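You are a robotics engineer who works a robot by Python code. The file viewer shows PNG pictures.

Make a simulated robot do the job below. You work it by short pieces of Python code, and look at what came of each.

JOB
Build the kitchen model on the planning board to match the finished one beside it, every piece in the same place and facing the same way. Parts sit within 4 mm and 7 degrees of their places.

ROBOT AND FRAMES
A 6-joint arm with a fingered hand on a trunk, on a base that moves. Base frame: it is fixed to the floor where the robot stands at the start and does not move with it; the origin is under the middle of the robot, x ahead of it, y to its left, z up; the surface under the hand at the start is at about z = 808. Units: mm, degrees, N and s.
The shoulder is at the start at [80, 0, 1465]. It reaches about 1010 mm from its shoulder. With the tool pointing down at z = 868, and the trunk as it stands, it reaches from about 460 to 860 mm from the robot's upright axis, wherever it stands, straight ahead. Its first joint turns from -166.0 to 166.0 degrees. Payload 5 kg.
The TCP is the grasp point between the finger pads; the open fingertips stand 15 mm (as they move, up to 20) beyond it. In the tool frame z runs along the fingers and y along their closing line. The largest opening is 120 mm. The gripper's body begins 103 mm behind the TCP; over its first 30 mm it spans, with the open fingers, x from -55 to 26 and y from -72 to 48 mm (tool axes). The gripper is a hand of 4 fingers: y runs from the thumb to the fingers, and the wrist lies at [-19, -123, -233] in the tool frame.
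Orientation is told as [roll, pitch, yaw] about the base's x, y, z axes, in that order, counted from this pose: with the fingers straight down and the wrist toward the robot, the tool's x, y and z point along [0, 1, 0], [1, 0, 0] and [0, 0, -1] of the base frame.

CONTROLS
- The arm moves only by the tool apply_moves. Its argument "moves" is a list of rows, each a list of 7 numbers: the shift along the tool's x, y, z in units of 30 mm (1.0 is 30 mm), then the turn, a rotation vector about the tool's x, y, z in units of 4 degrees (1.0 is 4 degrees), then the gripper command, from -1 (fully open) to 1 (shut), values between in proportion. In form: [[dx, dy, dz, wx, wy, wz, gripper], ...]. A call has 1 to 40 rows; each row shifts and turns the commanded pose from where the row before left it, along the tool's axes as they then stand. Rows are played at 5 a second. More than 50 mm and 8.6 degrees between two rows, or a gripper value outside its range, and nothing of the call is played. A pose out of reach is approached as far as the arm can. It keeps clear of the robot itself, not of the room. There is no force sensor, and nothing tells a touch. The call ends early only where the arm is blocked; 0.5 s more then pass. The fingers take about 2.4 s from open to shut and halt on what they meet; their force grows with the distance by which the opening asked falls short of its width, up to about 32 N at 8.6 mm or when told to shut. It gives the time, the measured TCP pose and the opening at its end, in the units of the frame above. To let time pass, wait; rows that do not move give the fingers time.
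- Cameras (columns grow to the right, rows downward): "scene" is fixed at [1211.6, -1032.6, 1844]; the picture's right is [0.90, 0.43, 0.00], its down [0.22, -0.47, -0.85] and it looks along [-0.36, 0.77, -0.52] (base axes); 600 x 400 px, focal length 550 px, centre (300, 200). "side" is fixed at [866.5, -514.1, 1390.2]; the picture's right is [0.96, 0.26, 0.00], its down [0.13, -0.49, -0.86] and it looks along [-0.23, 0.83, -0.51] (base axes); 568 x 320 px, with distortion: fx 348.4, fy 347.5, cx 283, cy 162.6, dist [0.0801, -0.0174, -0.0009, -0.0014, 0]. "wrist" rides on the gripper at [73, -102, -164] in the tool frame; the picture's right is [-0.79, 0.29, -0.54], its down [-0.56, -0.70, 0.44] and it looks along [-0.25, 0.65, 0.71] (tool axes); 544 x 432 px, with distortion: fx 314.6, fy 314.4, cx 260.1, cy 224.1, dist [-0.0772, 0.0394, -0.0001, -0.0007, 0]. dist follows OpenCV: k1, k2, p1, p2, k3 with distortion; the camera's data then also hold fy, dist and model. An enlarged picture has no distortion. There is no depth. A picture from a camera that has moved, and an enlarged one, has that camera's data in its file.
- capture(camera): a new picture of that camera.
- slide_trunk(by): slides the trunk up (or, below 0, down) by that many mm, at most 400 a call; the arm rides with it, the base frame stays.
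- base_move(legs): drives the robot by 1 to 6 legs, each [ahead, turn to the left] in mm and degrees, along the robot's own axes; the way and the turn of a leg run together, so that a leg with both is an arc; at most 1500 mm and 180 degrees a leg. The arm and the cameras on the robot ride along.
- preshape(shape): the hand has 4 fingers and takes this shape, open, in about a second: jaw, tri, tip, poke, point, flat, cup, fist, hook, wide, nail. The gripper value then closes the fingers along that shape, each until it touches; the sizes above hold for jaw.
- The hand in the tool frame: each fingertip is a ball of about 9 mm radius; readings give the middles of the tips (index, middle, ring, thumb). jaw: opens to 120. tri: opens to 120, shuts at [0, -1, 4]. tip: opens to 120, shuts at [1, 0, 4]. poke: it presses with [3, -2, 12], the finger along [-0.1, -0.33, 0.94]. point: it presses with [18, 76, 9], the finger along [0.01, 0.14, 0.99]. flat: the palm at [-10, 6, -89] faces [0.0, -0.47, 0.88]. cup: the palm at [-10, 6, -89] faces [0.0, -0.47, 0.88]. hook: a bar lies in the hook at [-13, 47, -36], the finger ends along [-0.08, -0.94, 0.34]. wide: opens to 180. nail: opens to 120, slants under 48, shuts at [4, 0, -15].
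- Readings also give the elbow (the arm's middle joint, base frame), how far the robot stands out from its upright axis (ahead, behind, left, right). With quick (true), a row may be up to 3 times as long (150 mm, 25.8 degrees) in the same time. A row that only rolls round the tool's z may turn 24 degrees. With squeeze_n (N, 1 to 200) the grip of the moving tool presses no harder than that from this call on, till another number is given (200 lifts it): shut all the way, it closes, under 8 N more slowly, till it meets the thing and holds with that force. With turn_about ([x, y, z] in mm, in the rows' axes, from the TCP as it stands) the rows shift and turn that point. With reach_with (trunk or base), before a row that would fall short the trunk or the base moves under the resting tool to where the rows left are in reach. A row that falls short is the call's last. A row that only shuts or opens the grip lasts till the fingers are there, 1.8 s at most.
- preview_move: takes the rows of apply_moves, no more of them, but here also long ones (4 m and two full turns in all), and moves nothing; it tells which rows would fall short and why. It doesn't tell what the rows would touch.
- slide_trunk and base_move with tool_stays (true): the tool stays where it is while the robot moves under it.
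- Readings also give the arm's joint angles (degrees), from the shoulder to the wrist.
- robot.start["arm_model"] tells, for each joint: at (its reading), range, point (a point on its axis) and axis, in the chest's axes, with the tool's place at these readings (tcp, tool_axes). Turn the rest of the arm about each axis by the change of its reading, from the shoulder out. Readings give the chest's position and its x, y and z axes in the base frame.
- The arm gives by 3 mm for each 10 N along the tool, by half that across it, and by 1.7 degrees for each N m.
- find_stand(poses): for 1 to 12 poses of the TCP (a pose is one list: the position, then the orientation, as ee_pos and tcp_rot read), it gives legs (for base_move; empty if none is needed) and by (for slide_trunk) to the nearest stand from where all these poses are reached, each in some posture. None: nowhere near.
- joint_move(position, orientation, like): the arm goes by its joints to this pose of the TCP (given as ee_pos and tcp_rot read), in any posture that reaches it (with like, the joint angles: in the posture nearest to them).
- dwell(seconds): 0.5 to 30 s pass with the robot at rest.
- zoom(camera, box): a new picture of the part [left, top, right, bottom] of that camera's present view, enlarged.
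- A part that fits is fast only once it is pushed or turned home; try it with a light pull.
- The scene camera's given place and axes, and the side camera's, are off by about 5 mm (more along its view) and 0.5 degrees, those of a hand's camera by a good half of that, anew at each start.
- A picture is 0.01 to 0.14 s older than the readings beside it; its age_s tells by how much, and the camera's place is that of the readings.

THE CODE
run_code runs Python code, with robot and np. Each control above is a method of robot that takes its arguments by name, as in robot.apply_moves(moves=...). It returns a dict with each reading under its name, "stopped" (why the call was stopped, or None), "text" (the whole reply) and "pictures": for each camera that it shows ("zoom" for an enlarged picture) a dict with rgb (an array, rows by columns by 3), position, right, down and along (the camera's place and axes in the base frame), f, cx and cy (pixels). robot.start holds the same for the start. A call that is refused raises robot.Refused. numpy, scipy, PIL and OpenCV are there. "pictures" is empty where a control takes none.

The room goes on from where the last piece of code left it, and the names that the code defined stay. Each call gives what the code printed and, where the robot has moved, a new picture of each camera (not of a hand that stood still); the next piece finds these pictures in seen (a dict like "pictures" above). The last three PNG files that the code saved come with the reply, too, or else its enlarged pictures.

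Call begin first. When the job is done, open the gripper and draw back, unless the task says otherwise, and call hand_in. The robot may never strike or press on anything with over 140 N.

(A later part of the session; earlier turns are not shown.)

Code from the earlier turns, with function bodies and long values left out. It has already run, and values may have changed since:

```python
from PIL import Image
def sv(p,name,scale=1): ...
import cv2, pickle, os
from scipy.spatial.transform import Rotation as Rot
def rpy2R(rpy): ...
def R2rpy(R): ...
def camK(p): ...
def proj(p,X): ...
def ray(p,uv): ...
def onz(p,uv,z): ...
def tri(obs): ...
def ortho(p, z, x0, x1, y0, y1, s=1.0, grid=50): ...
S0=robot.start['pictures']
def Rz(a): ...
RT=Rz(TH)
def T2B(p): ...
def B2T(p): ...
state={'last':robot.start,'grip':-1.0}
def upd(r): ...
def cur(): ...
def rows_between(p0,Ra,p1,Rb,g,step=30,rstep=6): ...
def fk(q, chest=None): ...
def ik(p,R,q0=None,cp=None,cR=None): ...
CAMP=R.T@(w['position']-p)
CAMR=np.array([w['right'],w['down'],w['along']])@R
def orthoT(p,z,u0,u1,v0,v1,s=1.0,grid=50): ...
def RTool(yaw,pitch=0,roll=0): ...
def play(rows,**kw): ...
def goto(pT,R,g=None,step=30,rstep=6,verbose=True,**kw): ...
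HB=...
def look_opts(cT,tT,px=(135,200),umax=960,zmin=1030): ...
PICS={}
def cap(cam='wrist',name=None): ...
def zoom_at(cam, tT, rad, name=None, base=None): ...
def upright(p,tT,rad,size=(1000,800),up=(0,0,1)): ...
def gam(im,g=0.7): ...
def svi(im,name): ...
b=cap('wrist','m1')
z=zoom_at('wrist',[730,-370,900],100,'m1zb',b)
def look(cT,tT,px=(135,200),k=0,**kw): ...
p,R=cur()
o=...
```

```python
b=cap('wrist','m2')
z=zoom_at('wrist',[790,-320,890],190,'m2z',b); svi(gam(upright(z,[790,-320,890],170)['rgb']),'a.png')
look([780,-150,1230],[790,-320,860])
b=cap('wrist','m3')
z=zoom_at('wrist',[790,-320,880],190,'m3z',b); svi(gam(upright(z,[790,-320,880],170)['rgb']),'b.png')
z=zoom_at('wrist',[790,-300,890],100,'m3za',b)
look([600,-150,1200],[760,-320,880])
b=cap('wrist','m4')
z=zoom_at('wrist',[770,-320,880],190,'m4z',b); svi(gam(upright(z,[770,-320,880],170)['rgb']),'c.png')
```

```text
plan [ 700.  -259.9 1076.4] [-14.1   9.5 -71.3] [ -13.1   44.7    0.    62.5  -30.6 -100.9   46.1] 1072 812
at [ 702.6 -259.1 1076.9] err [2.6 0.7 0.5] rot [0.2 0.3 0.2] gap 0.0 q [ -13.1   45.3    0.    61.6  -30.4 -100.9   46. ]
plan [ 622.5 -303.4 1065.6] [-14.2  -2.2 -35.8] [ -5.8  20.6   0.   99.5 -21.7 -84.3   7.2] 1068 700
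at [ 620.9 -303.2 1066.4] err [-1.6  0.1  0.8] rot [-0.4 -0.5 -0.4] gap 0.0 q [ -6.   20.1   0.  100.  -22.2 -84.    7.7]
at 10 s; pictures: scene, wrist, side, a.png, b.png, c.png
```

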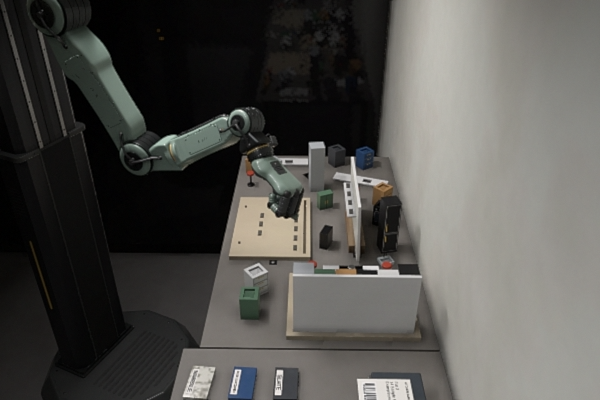

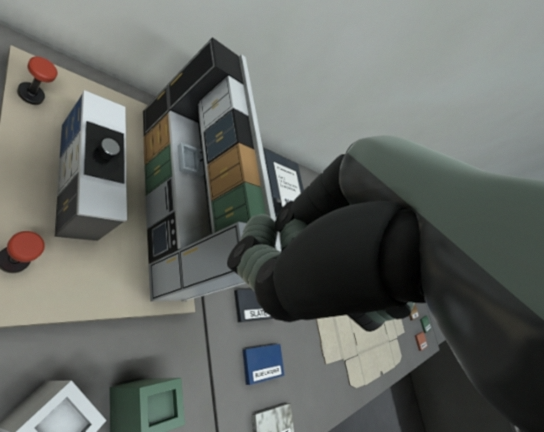

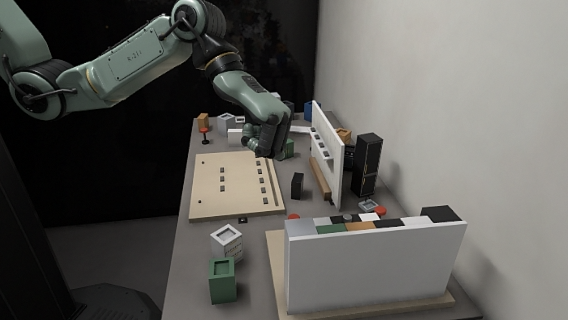

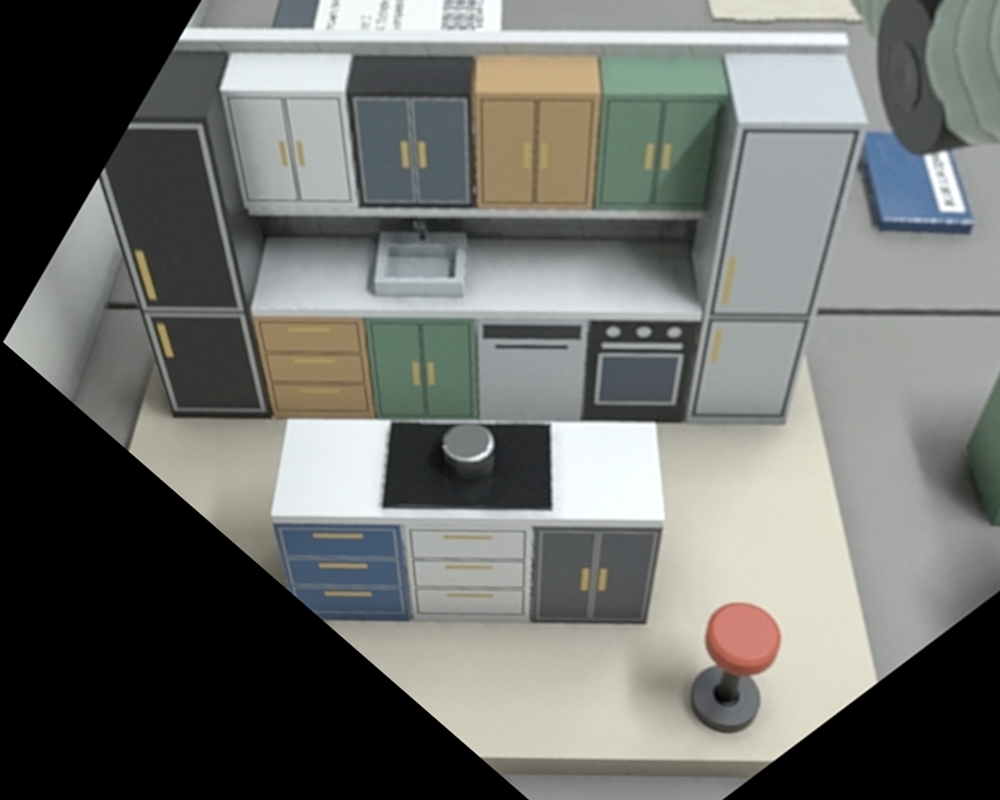

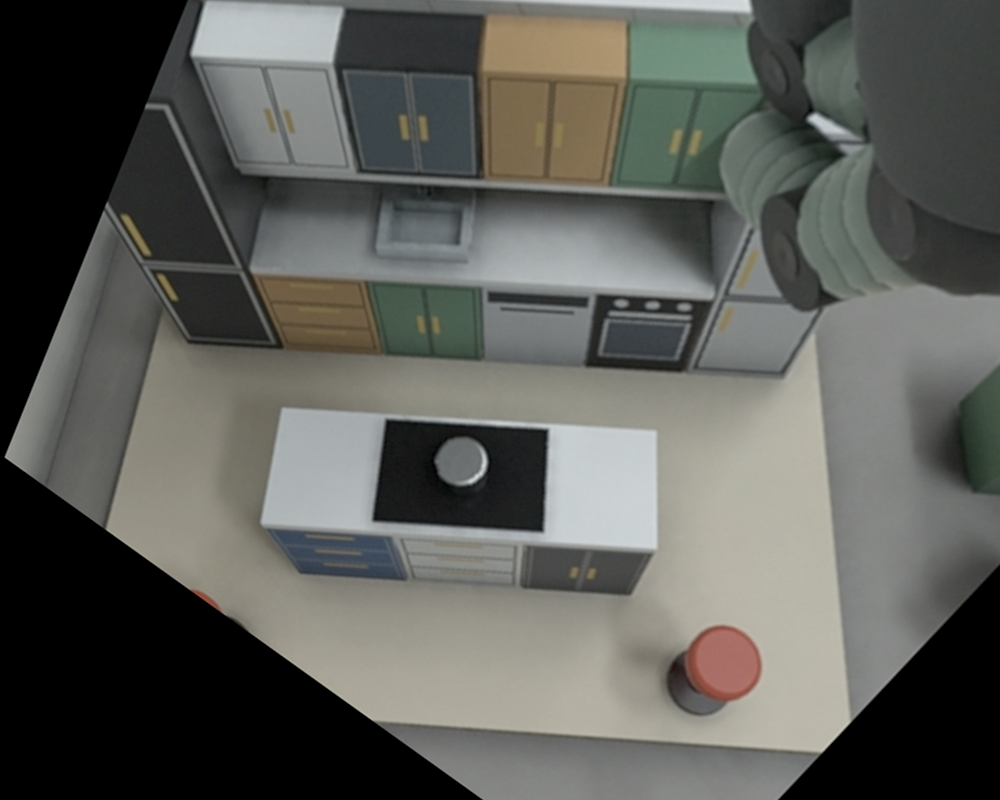

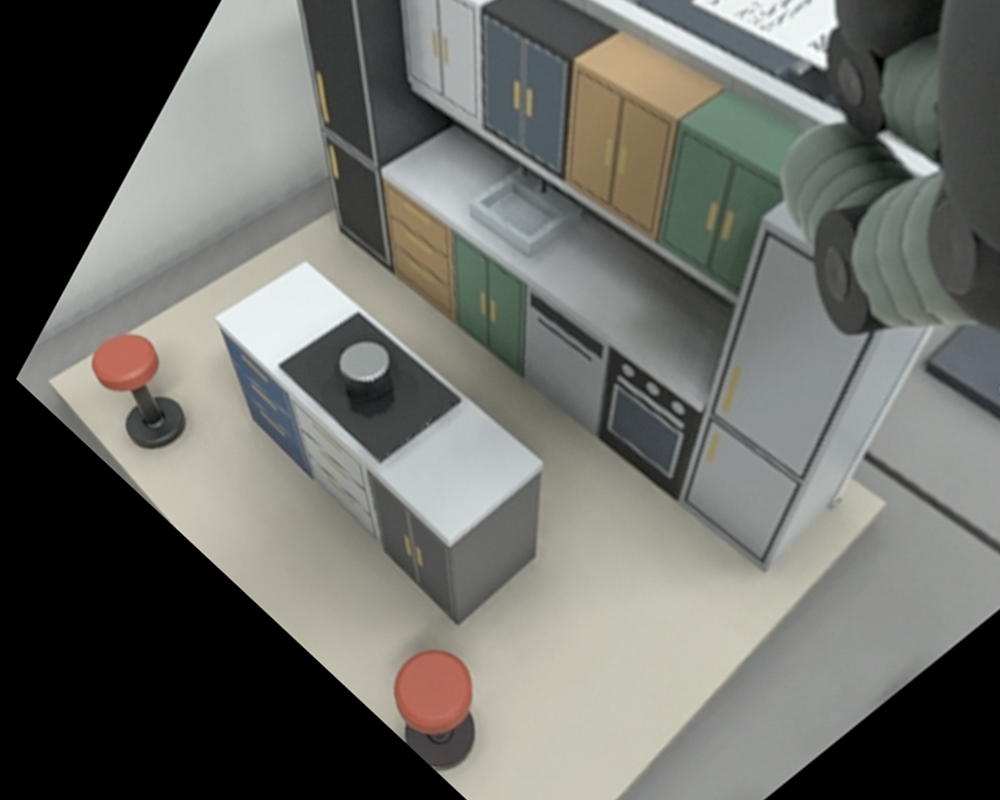

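```python
for c,t in [([470,-180,1200],[530,-290,850]),([470,60,1220],[590,80,820]),([520,-50,1220],[590,80,820]),([500,300,1230],[600,430,830]),([620,300,1260],[850,420,830]),([760,0,1280],[920,50,830]),([650,50,1230],[800,80,870])]:
    os_=look_opts(c,t); print(c,len(os_))
    for o in os_[:2]: print('   ',round(o[0]),o[1],R2rpy(RT.T@o[2]),o[3],round(o[4]),round(o[5]))
look([470,-180,1200],[530,-290,850])
b=cap('wrist','r1')
z=zoom_at('wrist',[530,-290,850],100,'r1z',b); svi(gam(upright(z,[530,-290,850],100)['rgb']),'a.png')
look([470,60,1220],[590,80,820])
b=cap('wrist','b1')
z=zoom_at('wrist',[570,80,820],200,'b1z',b); svi(orthoT(z,820,420,760,-130,280,2.5),'b.png')
```

```text
[470, -180, 1200] 6
    21 [ 447.1 -308.2 1041.5] [-15.2  15.1 -39.3] [   4.7   10.5    0.   115.3  -16.2 -104.6   -4.3] 1032 559
    21 [ 460.7 -315.3 1046.1] [-18.4  16.6 -30.8] [   4.1   12.5    0.   113.1  -15.7 -103.7  -13.5] 1033 577
[470, 60, 1220] 15
    22 [ 532.2  -22.5 1042.8] [-4.9 16.3  4.8] [ -26.2   10.6    0.   116.3   -2.7 -105.9   -7.1] 1038 629
    23 [ 516.8  -22.6 1038.2] [-1.9 16.8 -4. ] [ -25.5    8.5    0.   118.3   -3.2 -106.7    2.2] 1035 612
[520, -50, 1220] 12
    51 [ 610.   -62.6 1036.1] [ 1.7 14.3 41.6] [ -15.1   23.7    0.    94.6   19.  -104.   -43.7] 1035 717
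    60 [ 620.9  -52.1 1041.4] [-1.8 13.4 50.1] [ -16.7   24.7    0.    94.    19.8 -103.8  -51.9] 1041 718
[500, 300, 1230] 14
    46 [ 580.3  273.3 1043.1] [ 5.2 13.6 25.9] [-52.5  25.2   0.   92.9   3.5 -94.5   4.8] 1039 688
    47 [ 593.7  280.  1048.6] [ 1.6 12.1 34.4] [-52.9  27.4   0.   90.4   4.  -93.1  -4.7] 1049 697
[620, 300, 1260] 22
    42 [ 721.7  255.1 1087.6] [ 4.   3.7 10.4] [-48.2  36.6   0.   78.4  -3.9 -81.7  13.6] 1093 793
    42 [ 707.6  255.  1080. ] [8.8 5.5 2.2] [-48.3  34.3   0.   81.2  -4.3 -83.3  23.6] 1079 774
[760, 0, 1280] 25
    30 [ 763.6  -46.8 1080.3] [ 12.9  22.  -35.4] [-20.2  41.4   0.   70.6   1.  -93.3  37.2] 1061 849
    33 [ 775.7  -56.8 1083.5] [ 10.4  19.4 -26.9] [-19.8  43.9   0.   66.5   1.2 -90.7  26.9] 1069 867
[650, 50, 1230] 18
    21 [ 693.1  -21.6 1042.7] [  6.   13.2 -16.4] [-23.9  27.5   0.   88.8  -1.5 -92.   17.6] 1038 779
    21 [ 707.4  -25.9 1048.3] [ 2.4 11.6 -8. ] [-24.   29.7   0.   86.   -1.1 -90.4   7.7] 1048 791
plan [ 447.1 -308.2 1041.5] [-15.2  15.1 -39.3] [   4.7   10.5    0.   115.3  -16.2 -104.6   -4.3] 1032 559
at [ 444.3 -309.7 1041.1] err [-2.8 -1.5 -0.4] rot [0.3 0.1 0.5] gap 0.0 q [   5.5   10.3    0.   115.3  -15.5 -104.4   -5.1]
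plan [ 516.8  -22.6 1038.2] [-1.9 16.8 -4. ] [ -25.4    8.4    0.   118.4   -3.1 -106.6    2.1] 1035 612
at [ 518.7  -24.7 1038.1] err [ 1.8 -2.1 -0.1] rot [-0.1  0.1 -0.1] gap 0.0 q [ -25.5    8.8    0.   117.9   -3.4 -106.6    2.2]
at 15 s; pictures: scene, wrist, side, a.png, b.png
```

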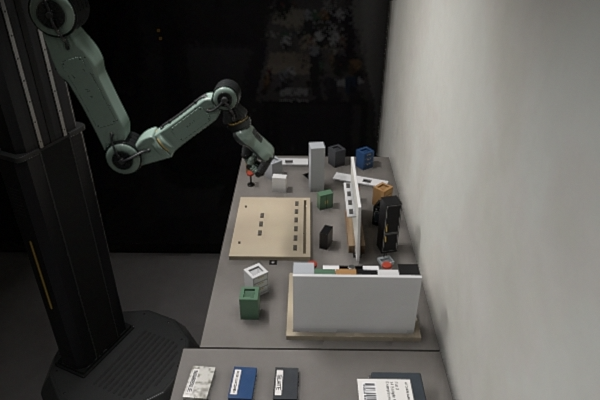

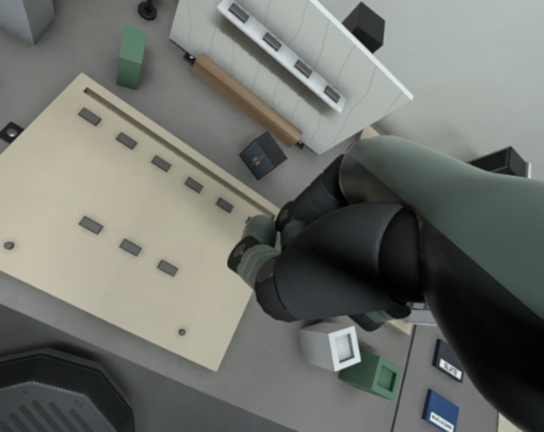

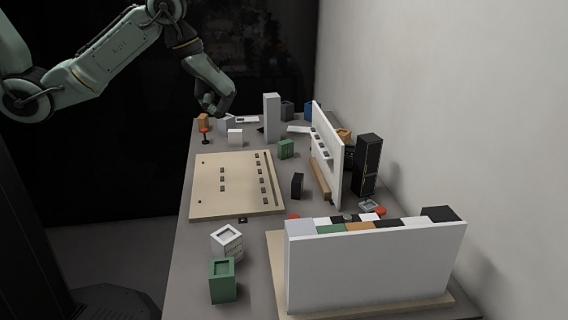

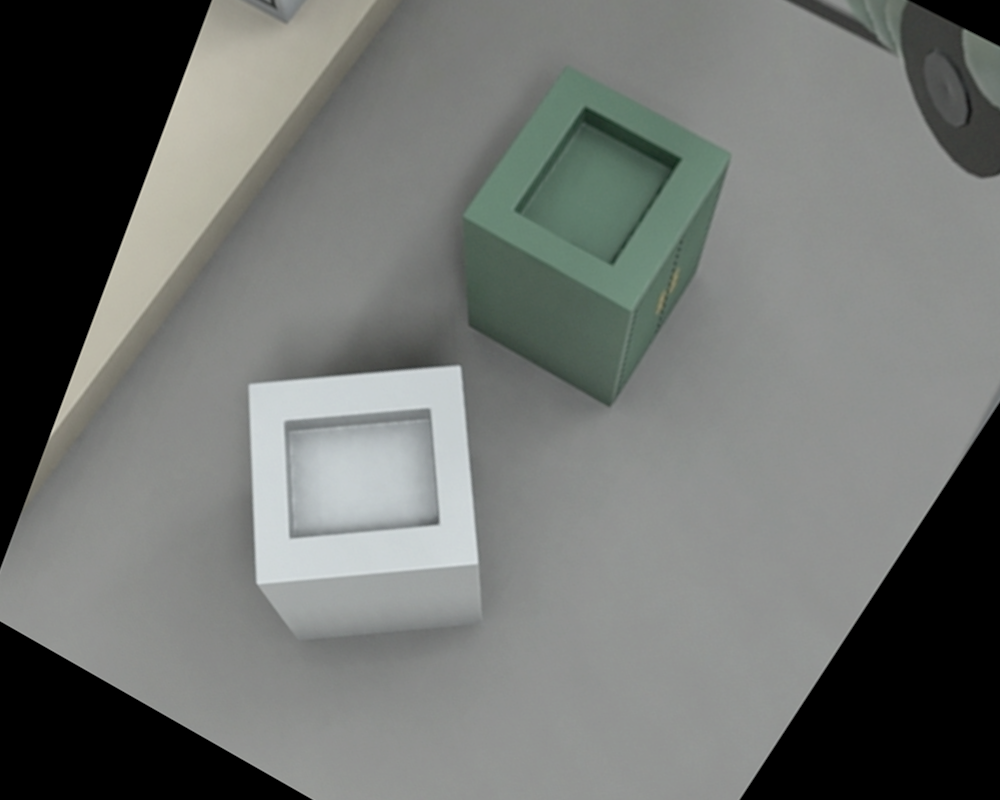

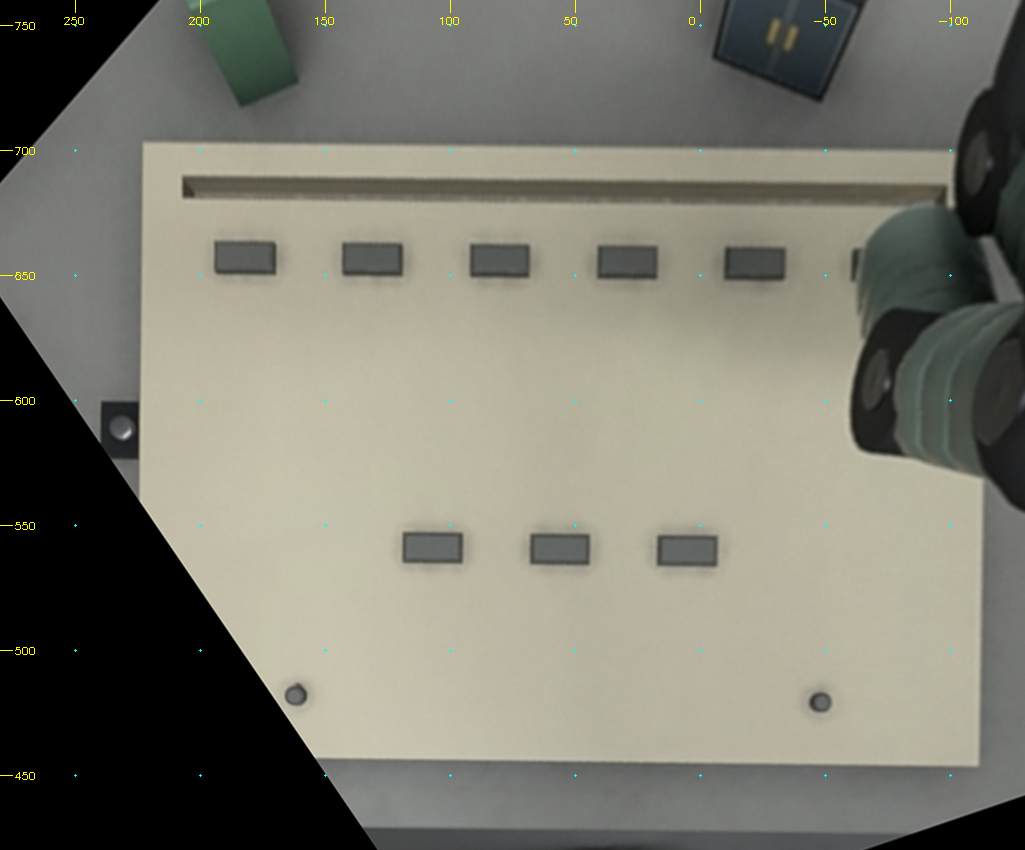

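```python
p,R=cur(); goto(B2T(p)+[0,0,30],R)
look([500,300,1260],[600,430,830])
b=cap('wrist','l1')
z=zoom_at('wrist',[600,420,830],200,'l1z',b); svi(gam(upright(z,[600,420,830],200,up=(1,0,0))['rgb']),'a.png')
look([640,330,1260],[850,420,830])
b=cap('wrist','l2')
z=zoom_at('wrist',[840,400,830],200,'l2z',b); svi(gam(upright(z,[840,400,830],200,up=(1,0,0))['rgb']),'b.png')
for c,t in [([900,0,1280],[920,50,830]),([880,-100,1250],[920,50,830]),([880,200,1250],[920,50,830]),([850,200,1280],[900,200,830])]:
    os_=look_opts(c,t); print(c,len(os_))
    for o in os_[:2]: print('   ',round(o[0]),o[1],R2rpy(RT.T@o[2]),o[3],round(o[4]),round(o[5]))
```

```text
at [ 519.8  -22.3 1067. ] err [ 1.1  2.4 -1.1] rot [-0.  -0.3 -0.1] gap 0.0 q [ -25.6   11.     0.   120.6   -3.5 -111.4    2.1]
plan [ 562.9  265.4 1067.8] [ 7.6 16.7 17.4] [ -52.3   24.9    0.    98.1    2.6 -101.7   14.5] 1058 672
at [ 563.8  266.2 1069.3] err [0.9 0.7 1.5] rot [-0.   0.2 -0.2] gap 0.0 q [ -52.3   25.3    0.    97.7    2.6 -101.9   14.7]
plan [ 703.4  277.3 1072.2] [10.8 10.2 -8.8] [-50.8  36.4   0.   76.7  -7.8 -85.6  37.8] 1065 780
at [ 701.4  275.7 1071. ] err [-1.9 -1.6 -1.2] rot [0.  0.1 0.4] gap 0.0 q [-50.7  36.    0.   77.4  -7.5 -85.9  37.2]
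[900, 0, 1280] 0
[880, -100, 1250] 5
    57 [ 806.2  -21.9 1075.3] [  -4.8   53.4 -100.7] [-16.9  64.5   0.   20.4  16.5 -88.2  88.2] 1041 917
    63 [ 810.1   -7.4 1080.8] [ -10.6   53.3 -114.7] [-18.1  62.2   0.   26.3  17.5 -91.8 100.3] 1045 917
[880, 200, 1250] 0
[850, 200, 1280] 7
    46 [ 784.3  169.2 1088.1] [  0.5  31.  -68.3] [-39.6  62.3   0.   31.5  -5.9 -92.6  82.9] 1073 880
    53 [ 791.   154.6 1088.9] [ -0.   30.  -58.7] [-38.5  65.8   0.   24.3  -6.6 -88.   72.3] 1075 883
at 19 s; pictures: scene, wrist, side, a.png, b.png
```

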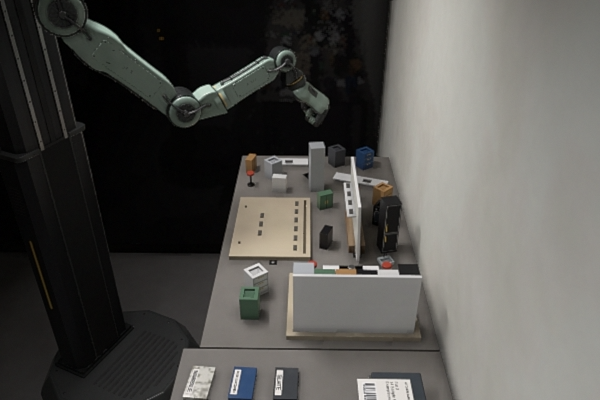

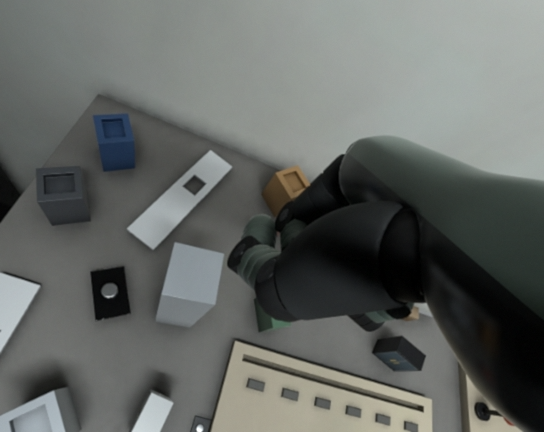

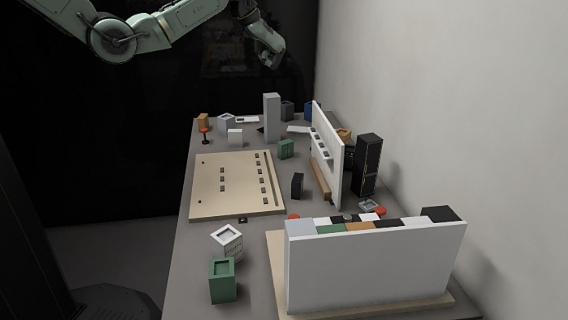

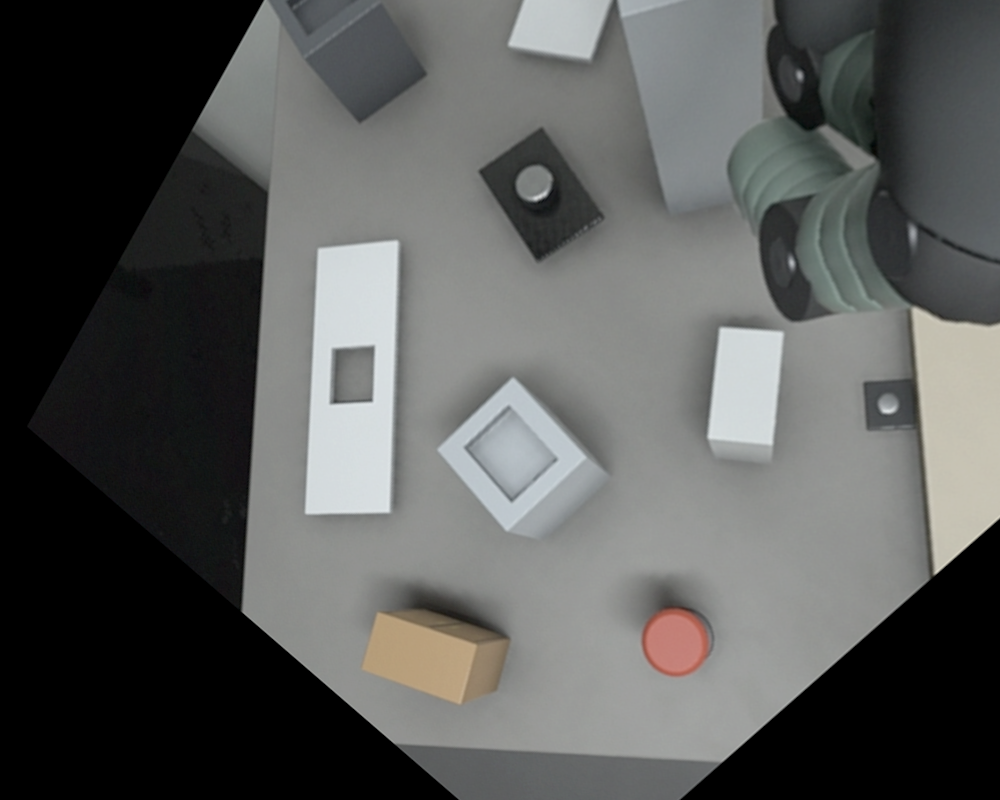

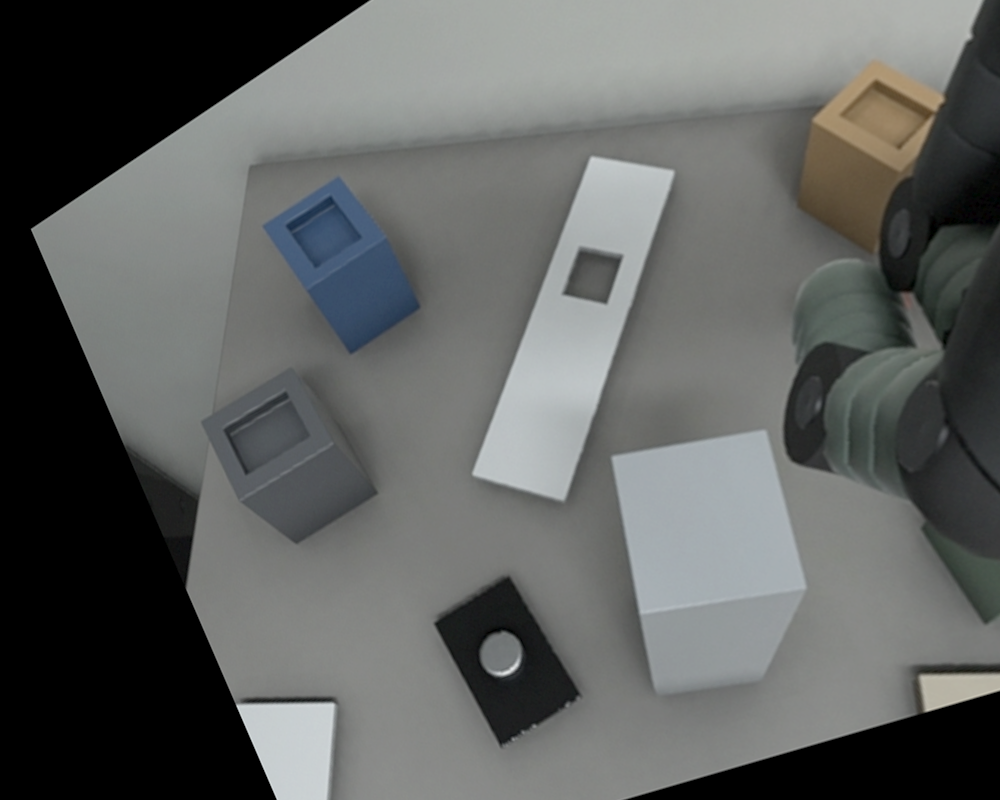

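```python
p,R=cur(); goto(B2T(p)+[0,0,20],R)
look([850,200,1280],[910,150,830])
b=cap('wrist','k1')
z=zoom_at('wrist',[920,150,830],180,'k1z',b); svi(gam(upright(z,[920,150,830],180,up=(1,0,0))['rgb']),'a.png')
look([860,-60,1250],[920,-40,830])
b=cap('wrist','k2')
z=zoom_at('wrist',[920,-20,830],180,'k2z',b); svi(gam(upright(z,[920,-20,830],180,up=(1,0,0))['rgb']),'b.png')
p,R=cur(); goto(B2T(p)+[-120,0,20],R)
for i in range(4):
    for s_ in (1,-1):
        r=play([[s_*0.5,0,0,0,0,0,state['grip']]]); print(s_,r['ee_pos'],r['tcp_rot'],r['t'])
r=upd(robot.dwell(seconds=1)); print(r['ee_pos'],r['tcp_rot'])
r=play([[0,0,0,0,0,0,state['grip']]]); print(r['ee_pos'],r['tcp_rot'])
r=play([[0,0,0,0,0,0,state['grip']]]); print(r['ee_pos'],r['tcp_rot'])
```

```text
at [ 700.2  276.5 1091.6] err [-1.2  0.8  0.6] rot [-0.  -0.3 -0. ] gap 0.0 q [-50.8  36.9   0.   79.2  -7.7 -88.4  37. ]
plan [ 789.9  144.1 1092. ] [ -1.3  24.5 -66.5] [-39.9  63.2   0.   30.3 -12.5 -92.5  80. ] 1082 878
at [ 791.2  145.  1090.8] err [ 1.3  0.9 -1.2] rot [-0.   0.4 -0.2] gap 0.0 q [-39.9  64.4   0.   27.5 -12.5 -91.4  80.6]
plan [ 796.1  -36.8 1056.5] [  2.9  37.  -95.3] [-21.6  52.9   0.   44.9  -0.1 -95.5  93.6] 1034 895
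at [ 797.2  -36.6 1057.7] err [1.1 0.2 1.2] rot [ 0.1 -0.  -0.1] gap 0.0 q [-21.5  53.    0.   44.7   0.  -95.4  93.6]
at [ 685.8  -35.4 1075. ] err [ 8.5  1.1 -2.7] rot [-0.2 -0.3 -0.1] gap 0.0 q [ -20.9   34.1    0.    84.4   -0.2 -115.6   93.1]
1 [652.9, 260.8, 1076.5] [3.3, 37.1, -70.1] 26.7
-1 [637.5, 256.6, 1074.2] [3.4, 36.9, -70.1] 27.4
1 [651.3, 261.3, 1075.3] [3.4, 37.0, -70.2] 28.2
-1 [640.2, 257.0, 1073.8] [3.6, 36.9, -70.1] 29.0
1 [651.4, 259.7, 1076.0] [3.4, 37.0, -70.0] 29.9
-1 [638.0, 256.1, 1074.7] [3.6, 37.0, -70.2] 30.5
1 [651.4, 261.2, 1072.9] [3.3, 37.0, -70.1] 31.3
-1 [638.2, 257.2, 1074.5] [3.5, 37.0, -70.1] 32.1
[637.9, 257.0, 1074.8] [3.4, 37.0, -70.1]
[638.0, 257.1, 1074.7] [3.4, 37.0, -70.1]
[638.0, 257.0, 1074.7] [3.4, 37.0, -70.1]
at 34 s; pictures: scene, wrist, side, a.png, b.png
```

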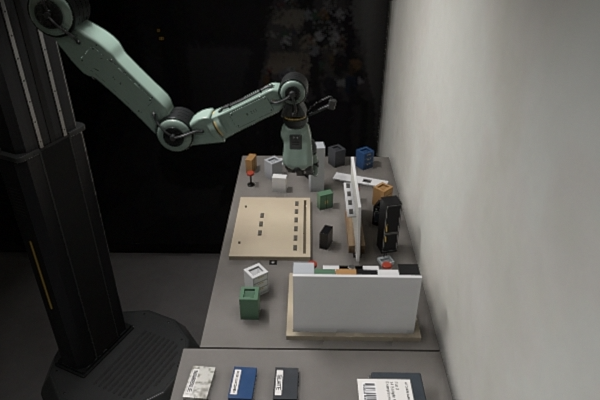

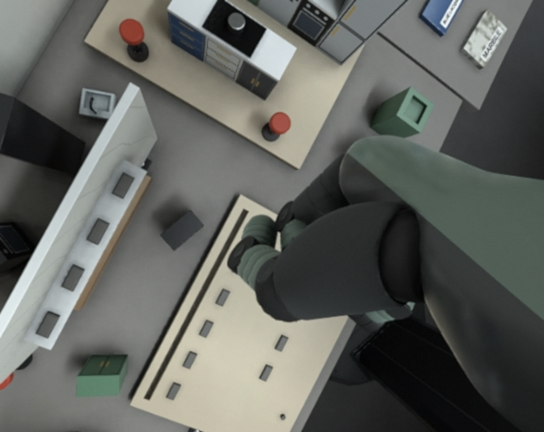

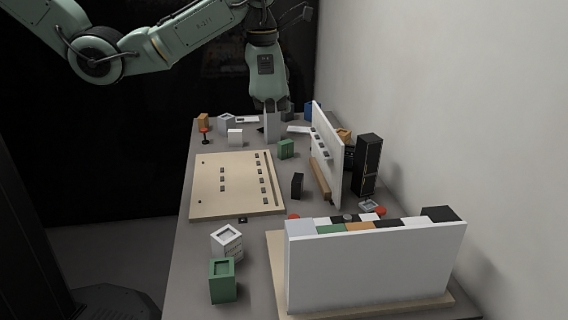

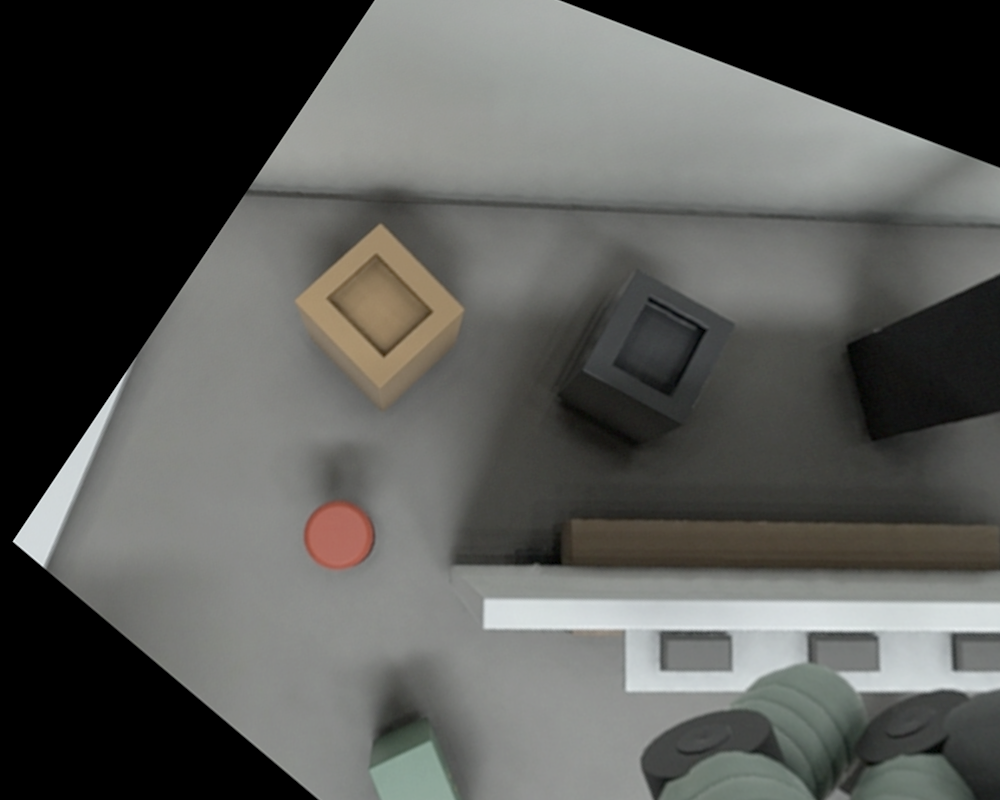

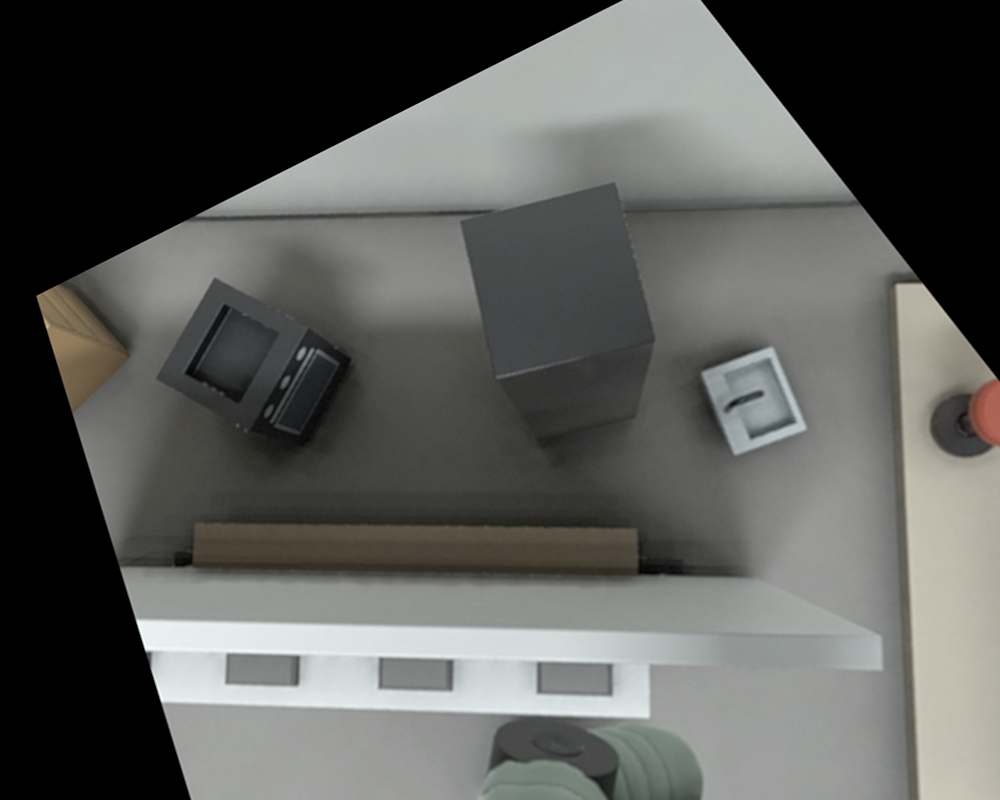

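```python
r=robot.zoom(camera='scene',box=[0,0,300,200]); svi(gam(r['pictures']['zoom']['rgb'],0.55),'a.png')
r=robot.zoom(camera='scene',box=[0,200,300,400]); svi(gam(r['pictures']['zoom']['rgb'],0.45),'b.png')
svi(gam(orthoT(PICS['b1'],250,100,700,-200,600,1.0),0.5),'c.png')
print(state['last']['text'])
```

```text
t: 33.7
ee_pos: [638.0, 257.0, 1074.7]
tcp_rot: [3.4, 37.0, -70.1]
finger_gap: 0.0
shape: fist
fingertips: [[8.2, -6.0, -67.6], [-12.7, -7.4, -68.3], [-33.1, -11.8, -73.9], [25.1, 20.1, -22.2]]
joint angles: [-21.0, 34.1, 0.0, 84.0, -0.2, -115.4, 93.1]
elbow: [321.8, 93.9, 1206.5]
joints allow a turn about the tool's z of: [0.0, -190.0]
trunk travel left (down, up): [-804.0, 36.0]
robot x, y, heading: [2.2, -0.9, -0.1]
stands out: [721.0, 296.0, 338.0, 338.0]
chest position: [-0.2, -0.5, 1522.5]
chest axes: [[1.0, 0.0, -0.0001], [0.0, 1.0, -0.0001], [0.0001, 0.0001, 1.0]]
at 34 s; pictures: a.png, b.png, c.png
```

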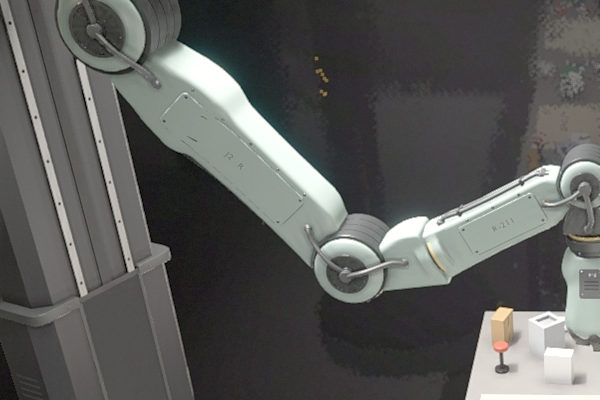

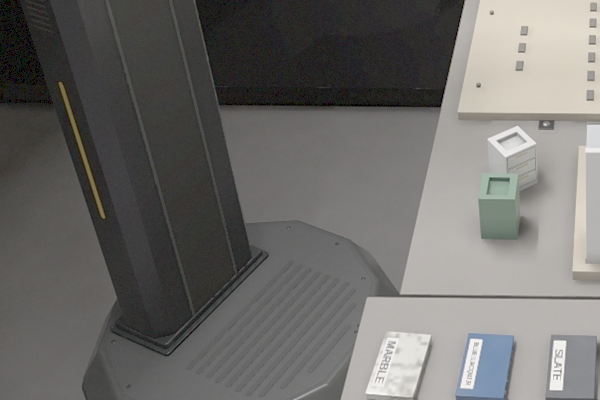

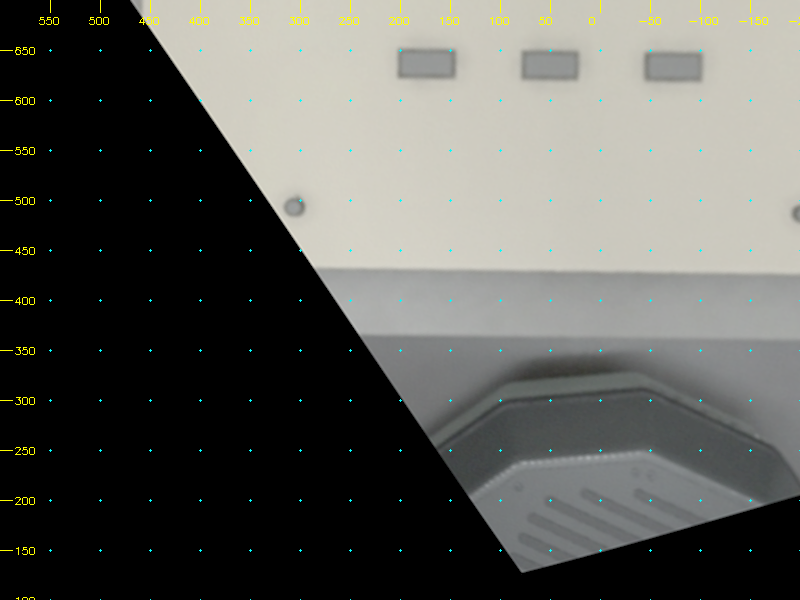

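```python
# tracked commanded pose
TR={}
def resync():
    p,R=cur(); TR['p']=p;TR['R']=R;TR['n']=1
LOG=[]
def goto(pT,R,g=None,step=30,rstep=6,verbose=True,fuse=True,**kw):
    if g is None:g=state['grip']
    state['grip']=g
    p1=T2B(pT)
    r=play(rows_between(TR['p'],TR['R'],p1,R,g,step,rstep),**kw)
    p,Rn=cur()
    e=p-p1; er=Rot.from_matrix(Rn@R.T).as_rotvec()
    TR['p']=p1;TR['R']=R
    LOG.append((p1,R,p,Rn,r['joint angles']))
    if r.get('stopped') or np.linalg.norm(e)>8:
        print('!! off by',B2T(e),r['text'][:600]); resync()
    elif fuse:
        TR['n']=min(TR['n']+1,8); k=1/TR['n']
        TR['p']=p1+k*e; TR['R']=Rot.from_rotvec(k*er).as_matrix()@R
    if verbose: print('at',B2T(p),'err',B2T(e),'rot',np.round(np.degrees(RT.T@er),2).tolist(),'gap',r['finger_gap'],'q',np.array(r['joint angles']))
    return r
def here(): return B2T(TR['p']),TR['R']
resync()
goto([690,-35,1075],RTool(-40,10,0))
goto([600,-35,1060],RTool(-10,10,0))
goto([560,-35,1030],RTool(0,10,0))
goto([520,-20,980],RTool(0,10,0))
goto([520,-20,940],RTool(0,10,0))
b=cap('wrist','c0')
z=zoom_at('wrist',[655,130,822],40,None,b); svi(gam(upright(z,[655,130,822],40)['rgb']),'a.png')
z=zoom_at('wrist',[540,105,822],40,None,b); svi(gam(upright(z,[540,105,822],25)['rgb']),'b.png')
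z=zoom_at('wrist',[482,160,822],40,None,b); svi(gam(upright(z,[482,160,822],25)['rgb']),'c.png')
```

```text
at [ 689.7  -34.8 1075.5] err [-0.3  0.2  0.5] rot [0.0, 0.0, 0.1] gap 0.0 q [-28.7  29.2   0.   91.5 -18.5 -99.9  37. ]
at [ 598.   -34.7 1059.5] err [-2.   0.3 -0.5] rot [0.29, -0.05, -0.05] gap 0.0 q [-24.   15.4   0.  111.   -4.  -99.6   7.7]
at [ 558.6  -36.6 1031.2] err [-1.4 -1.6  1.2] rot [-0.1, -0.1, -0.18] gap 0.0 q [-22.    8.9   0.  114.7   1.3 -96.5  -2.3]
at [519.1 -20.6 979.2] err [-0.9 -0.6 -0.8] rot [-0.0, 0.0, -0.3] gap 0.0 q [-24.    0.8   0.  115.3   0.4 -89.1  -0.7]
at [520.4 -21.5 939.6] err [ 0.4 -1.5 -0.4] rot [0.1, 0.1, 0.28] gap 0.0 q [-23.9  -0.6   0.  109.9   0.7 -82.4  -1.3]
at 41 s; pictures: scene, wrist, side, a.png, b.png, c.png
```

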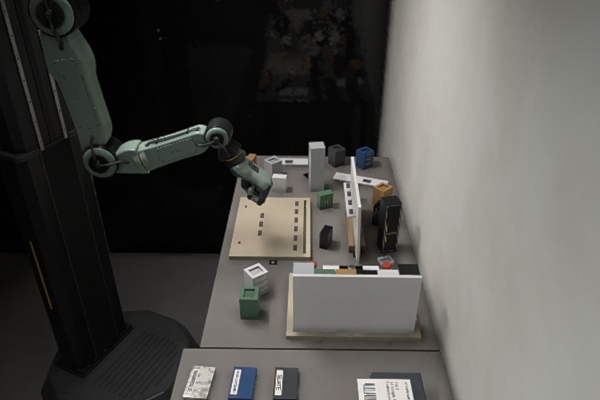

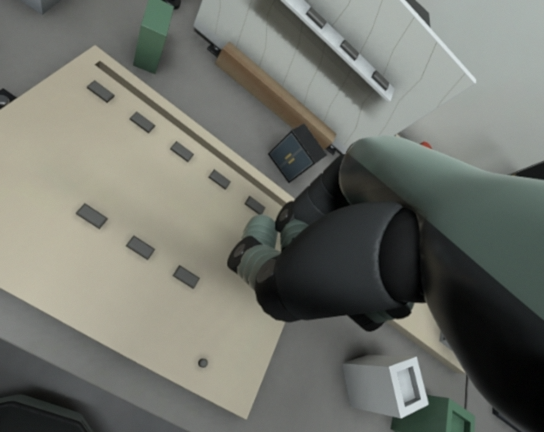

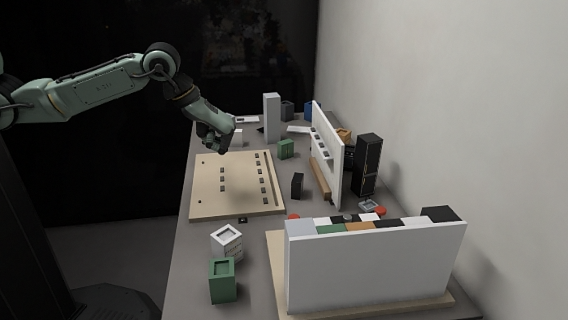

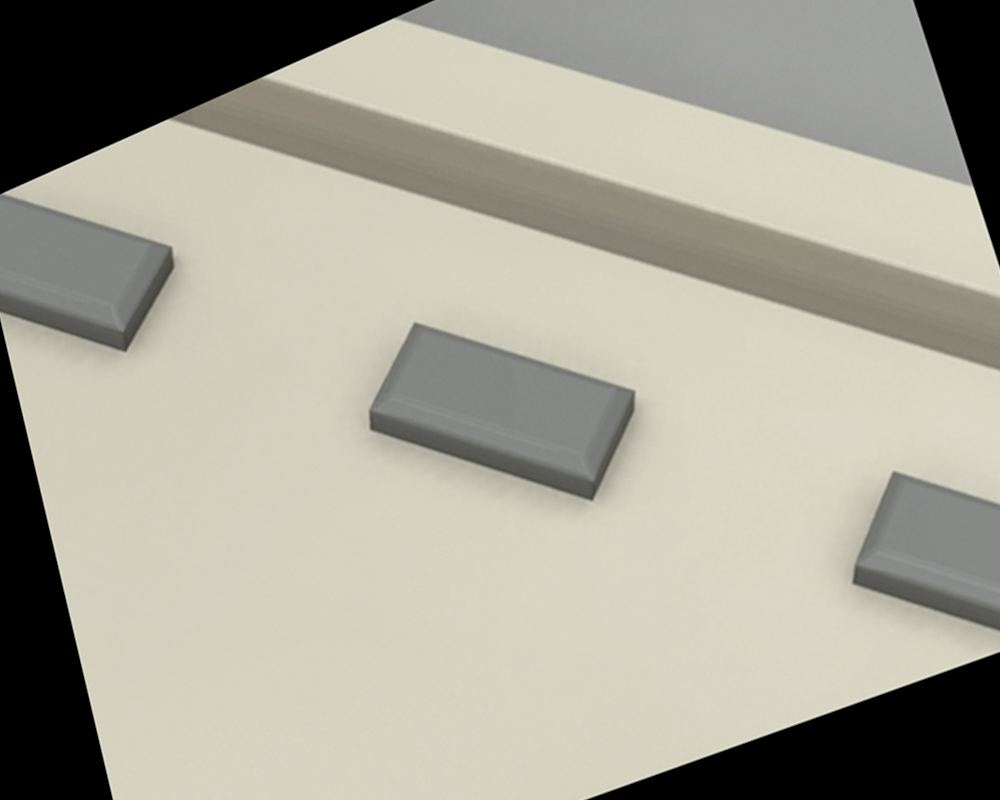

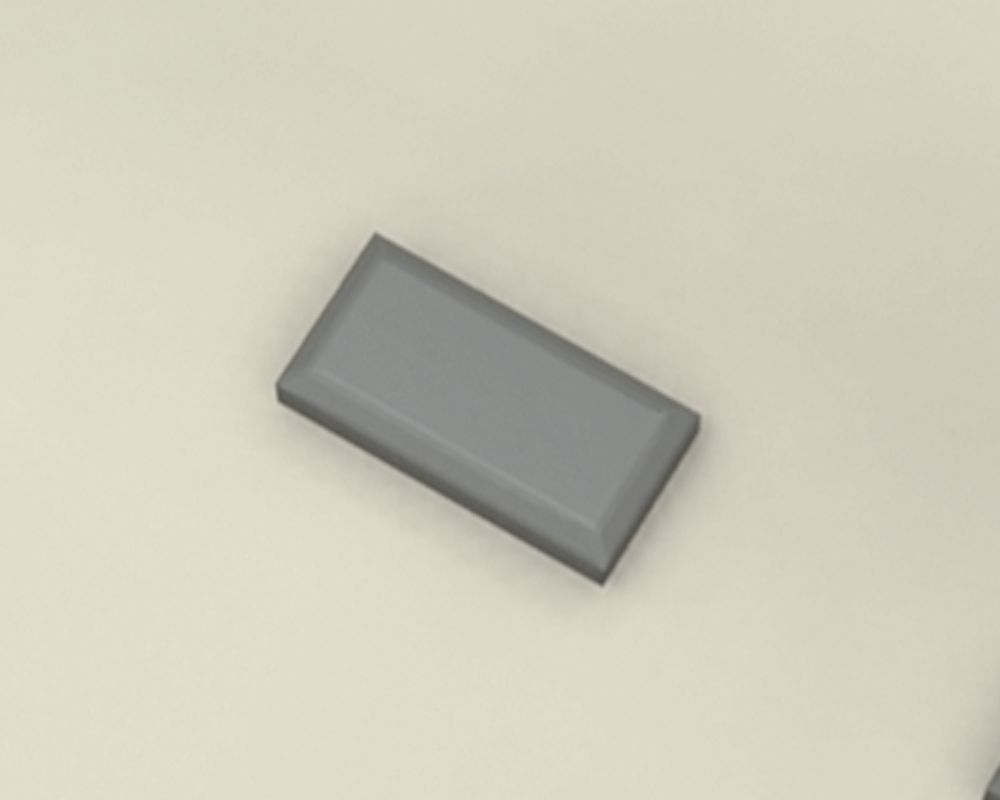

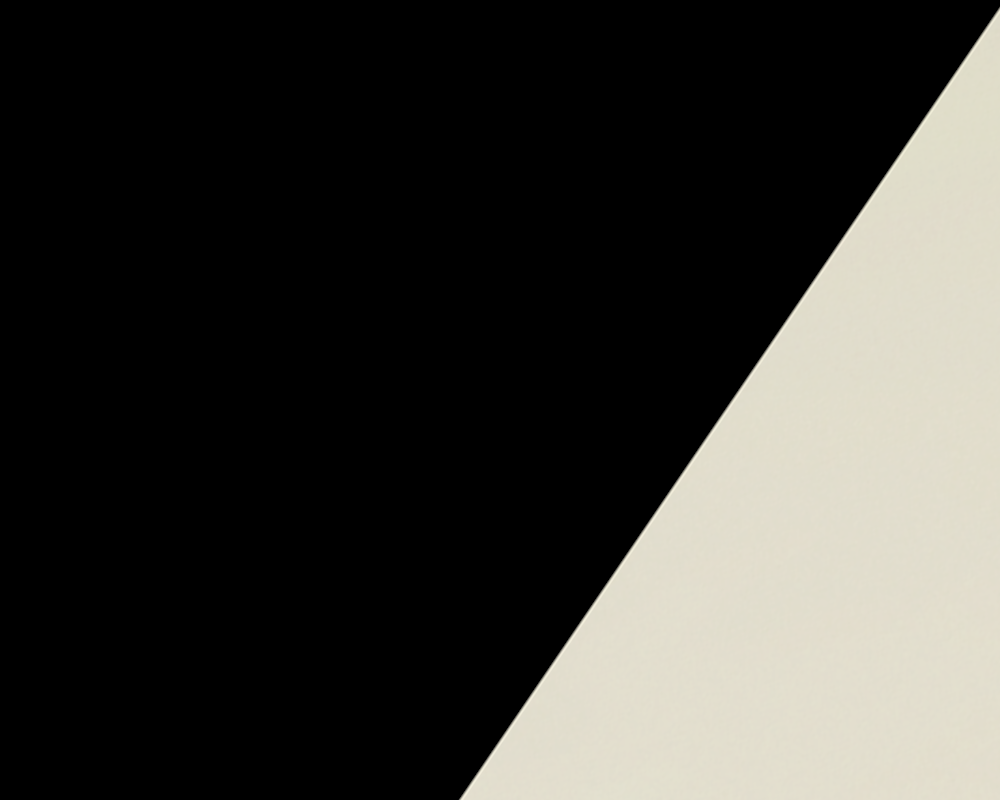

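```python
CAL=[]
poses=[([520,-20,940],(0,10,0)),([540,-30,900],(0,0,0)),([540,-30,960],(0,0,0)),([570,0,930],(30,10,0)),([590,20,950],(55,10,0)),([560,-20,1000],(20,15,-10)),
([520,-40,940],(-25,10,0)),([520,-20,930],(-50,10,0)),([520,30,960],(-70,5,5)),([520,60,920],(-85,5,0)),([520,0,1000],(-40,20,10)),([540,-50,940],(0,25,0)),([520,-20,940],(0,10,0)),([520,-20,940],(0,10,0))]
for pT,o in poses:
    q,e,pts=ik(T2B(pT),RTool(*o)); print(pT,o,q,round(e,1),B2T(pts[2]))
```

```text
[520, -20, 940] (0, 10, 0) [-24.   -0.8   0.  110.    0.4 -82.2  -0.9] 0.0 [ 105.8  -33.9 1115.6]
[540, -30, 900] (0, 0, 0) [-22.3  -5.    0.  104.7   1.8 -62.7  -3. ] 0.0 [  75.9  -33.4 1114.3]
[540, -30, 960] (0, 0, 0) [-22.3  -3.8   0.  113.6   1.7 -72.8  -2.7] 0.0 [  84.5  -33.8 1114.4]
[570, 0, 930] (30, 10, 0) [-21.9   8.7   0.   96.9  14.5 -82.7 -32. ] 0.0 [ 172.7  -38.8 1126.7]
[590, 20, 950] (55, 10, 0) [-22.2  16.1   0.   90.1  22.6 -91.  -54.4] 0.0 [ 223.   -40.7 1142.8]
[560, -20, 1000] (20, 15, -10) [-26.8   9.8   0.  108.6  -0.8 -94.8 -22.9] 0.0 [ 180.8  -29.9 1128.7]
[520, -40, 940] (-25, 10, 0) [-26.5  -0.9   0.  110.1 -11.7 -84.8  25. ] 0.0 [ 105.2  -32.5 1115.6]
[520, -20, 930] (-50, 10, 0) [-34.3   1.5   0.  105.7 -23.  -92.4  55.3] 0.0 [ 121.6  -25.3 1117.3]
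[520, 30, 960] (-70, 5, 5) [ -46.3    4.3    0.   105.7  -33.2 -103.6   83.3] 0.0 [ 137.8   -8.1 1120.2]
[520, 60, 920] (-85, 5, 0) [ -49.8   11.7    0.    89.9  -32.1 -110.3  100.7] 0.0 [ 182.4   17.2 1132.4]
[520, 0, 1000] (-40, 20, 10) [ -26.8    3.7    0.   116.    -5.5 -101.3   44.7] 0.0 [ 138.3  -31.2 1119.5]
[540, -50, 940] (0, 25, 0) [-20.4  11.7   0.   96.7   1.  -96.4  -4.4] 0.0 [ 193.5  -42.9 1132.5]
[520, -20, 940] (0, 10, 0) [-24.   -0.8   0.  110.    0.4 -82.2  -0.9] 0.0 [ 105.8  -33.9 1115.6]
[520, -20, 940] (0, 10, 0) [-24.   -0.8   0.  110.    0.4 -82.2  -0.9] 0.0 [ 105.8  -33.9 1115.6]
at 41 s; pictures: none, as the robot has not moved
```

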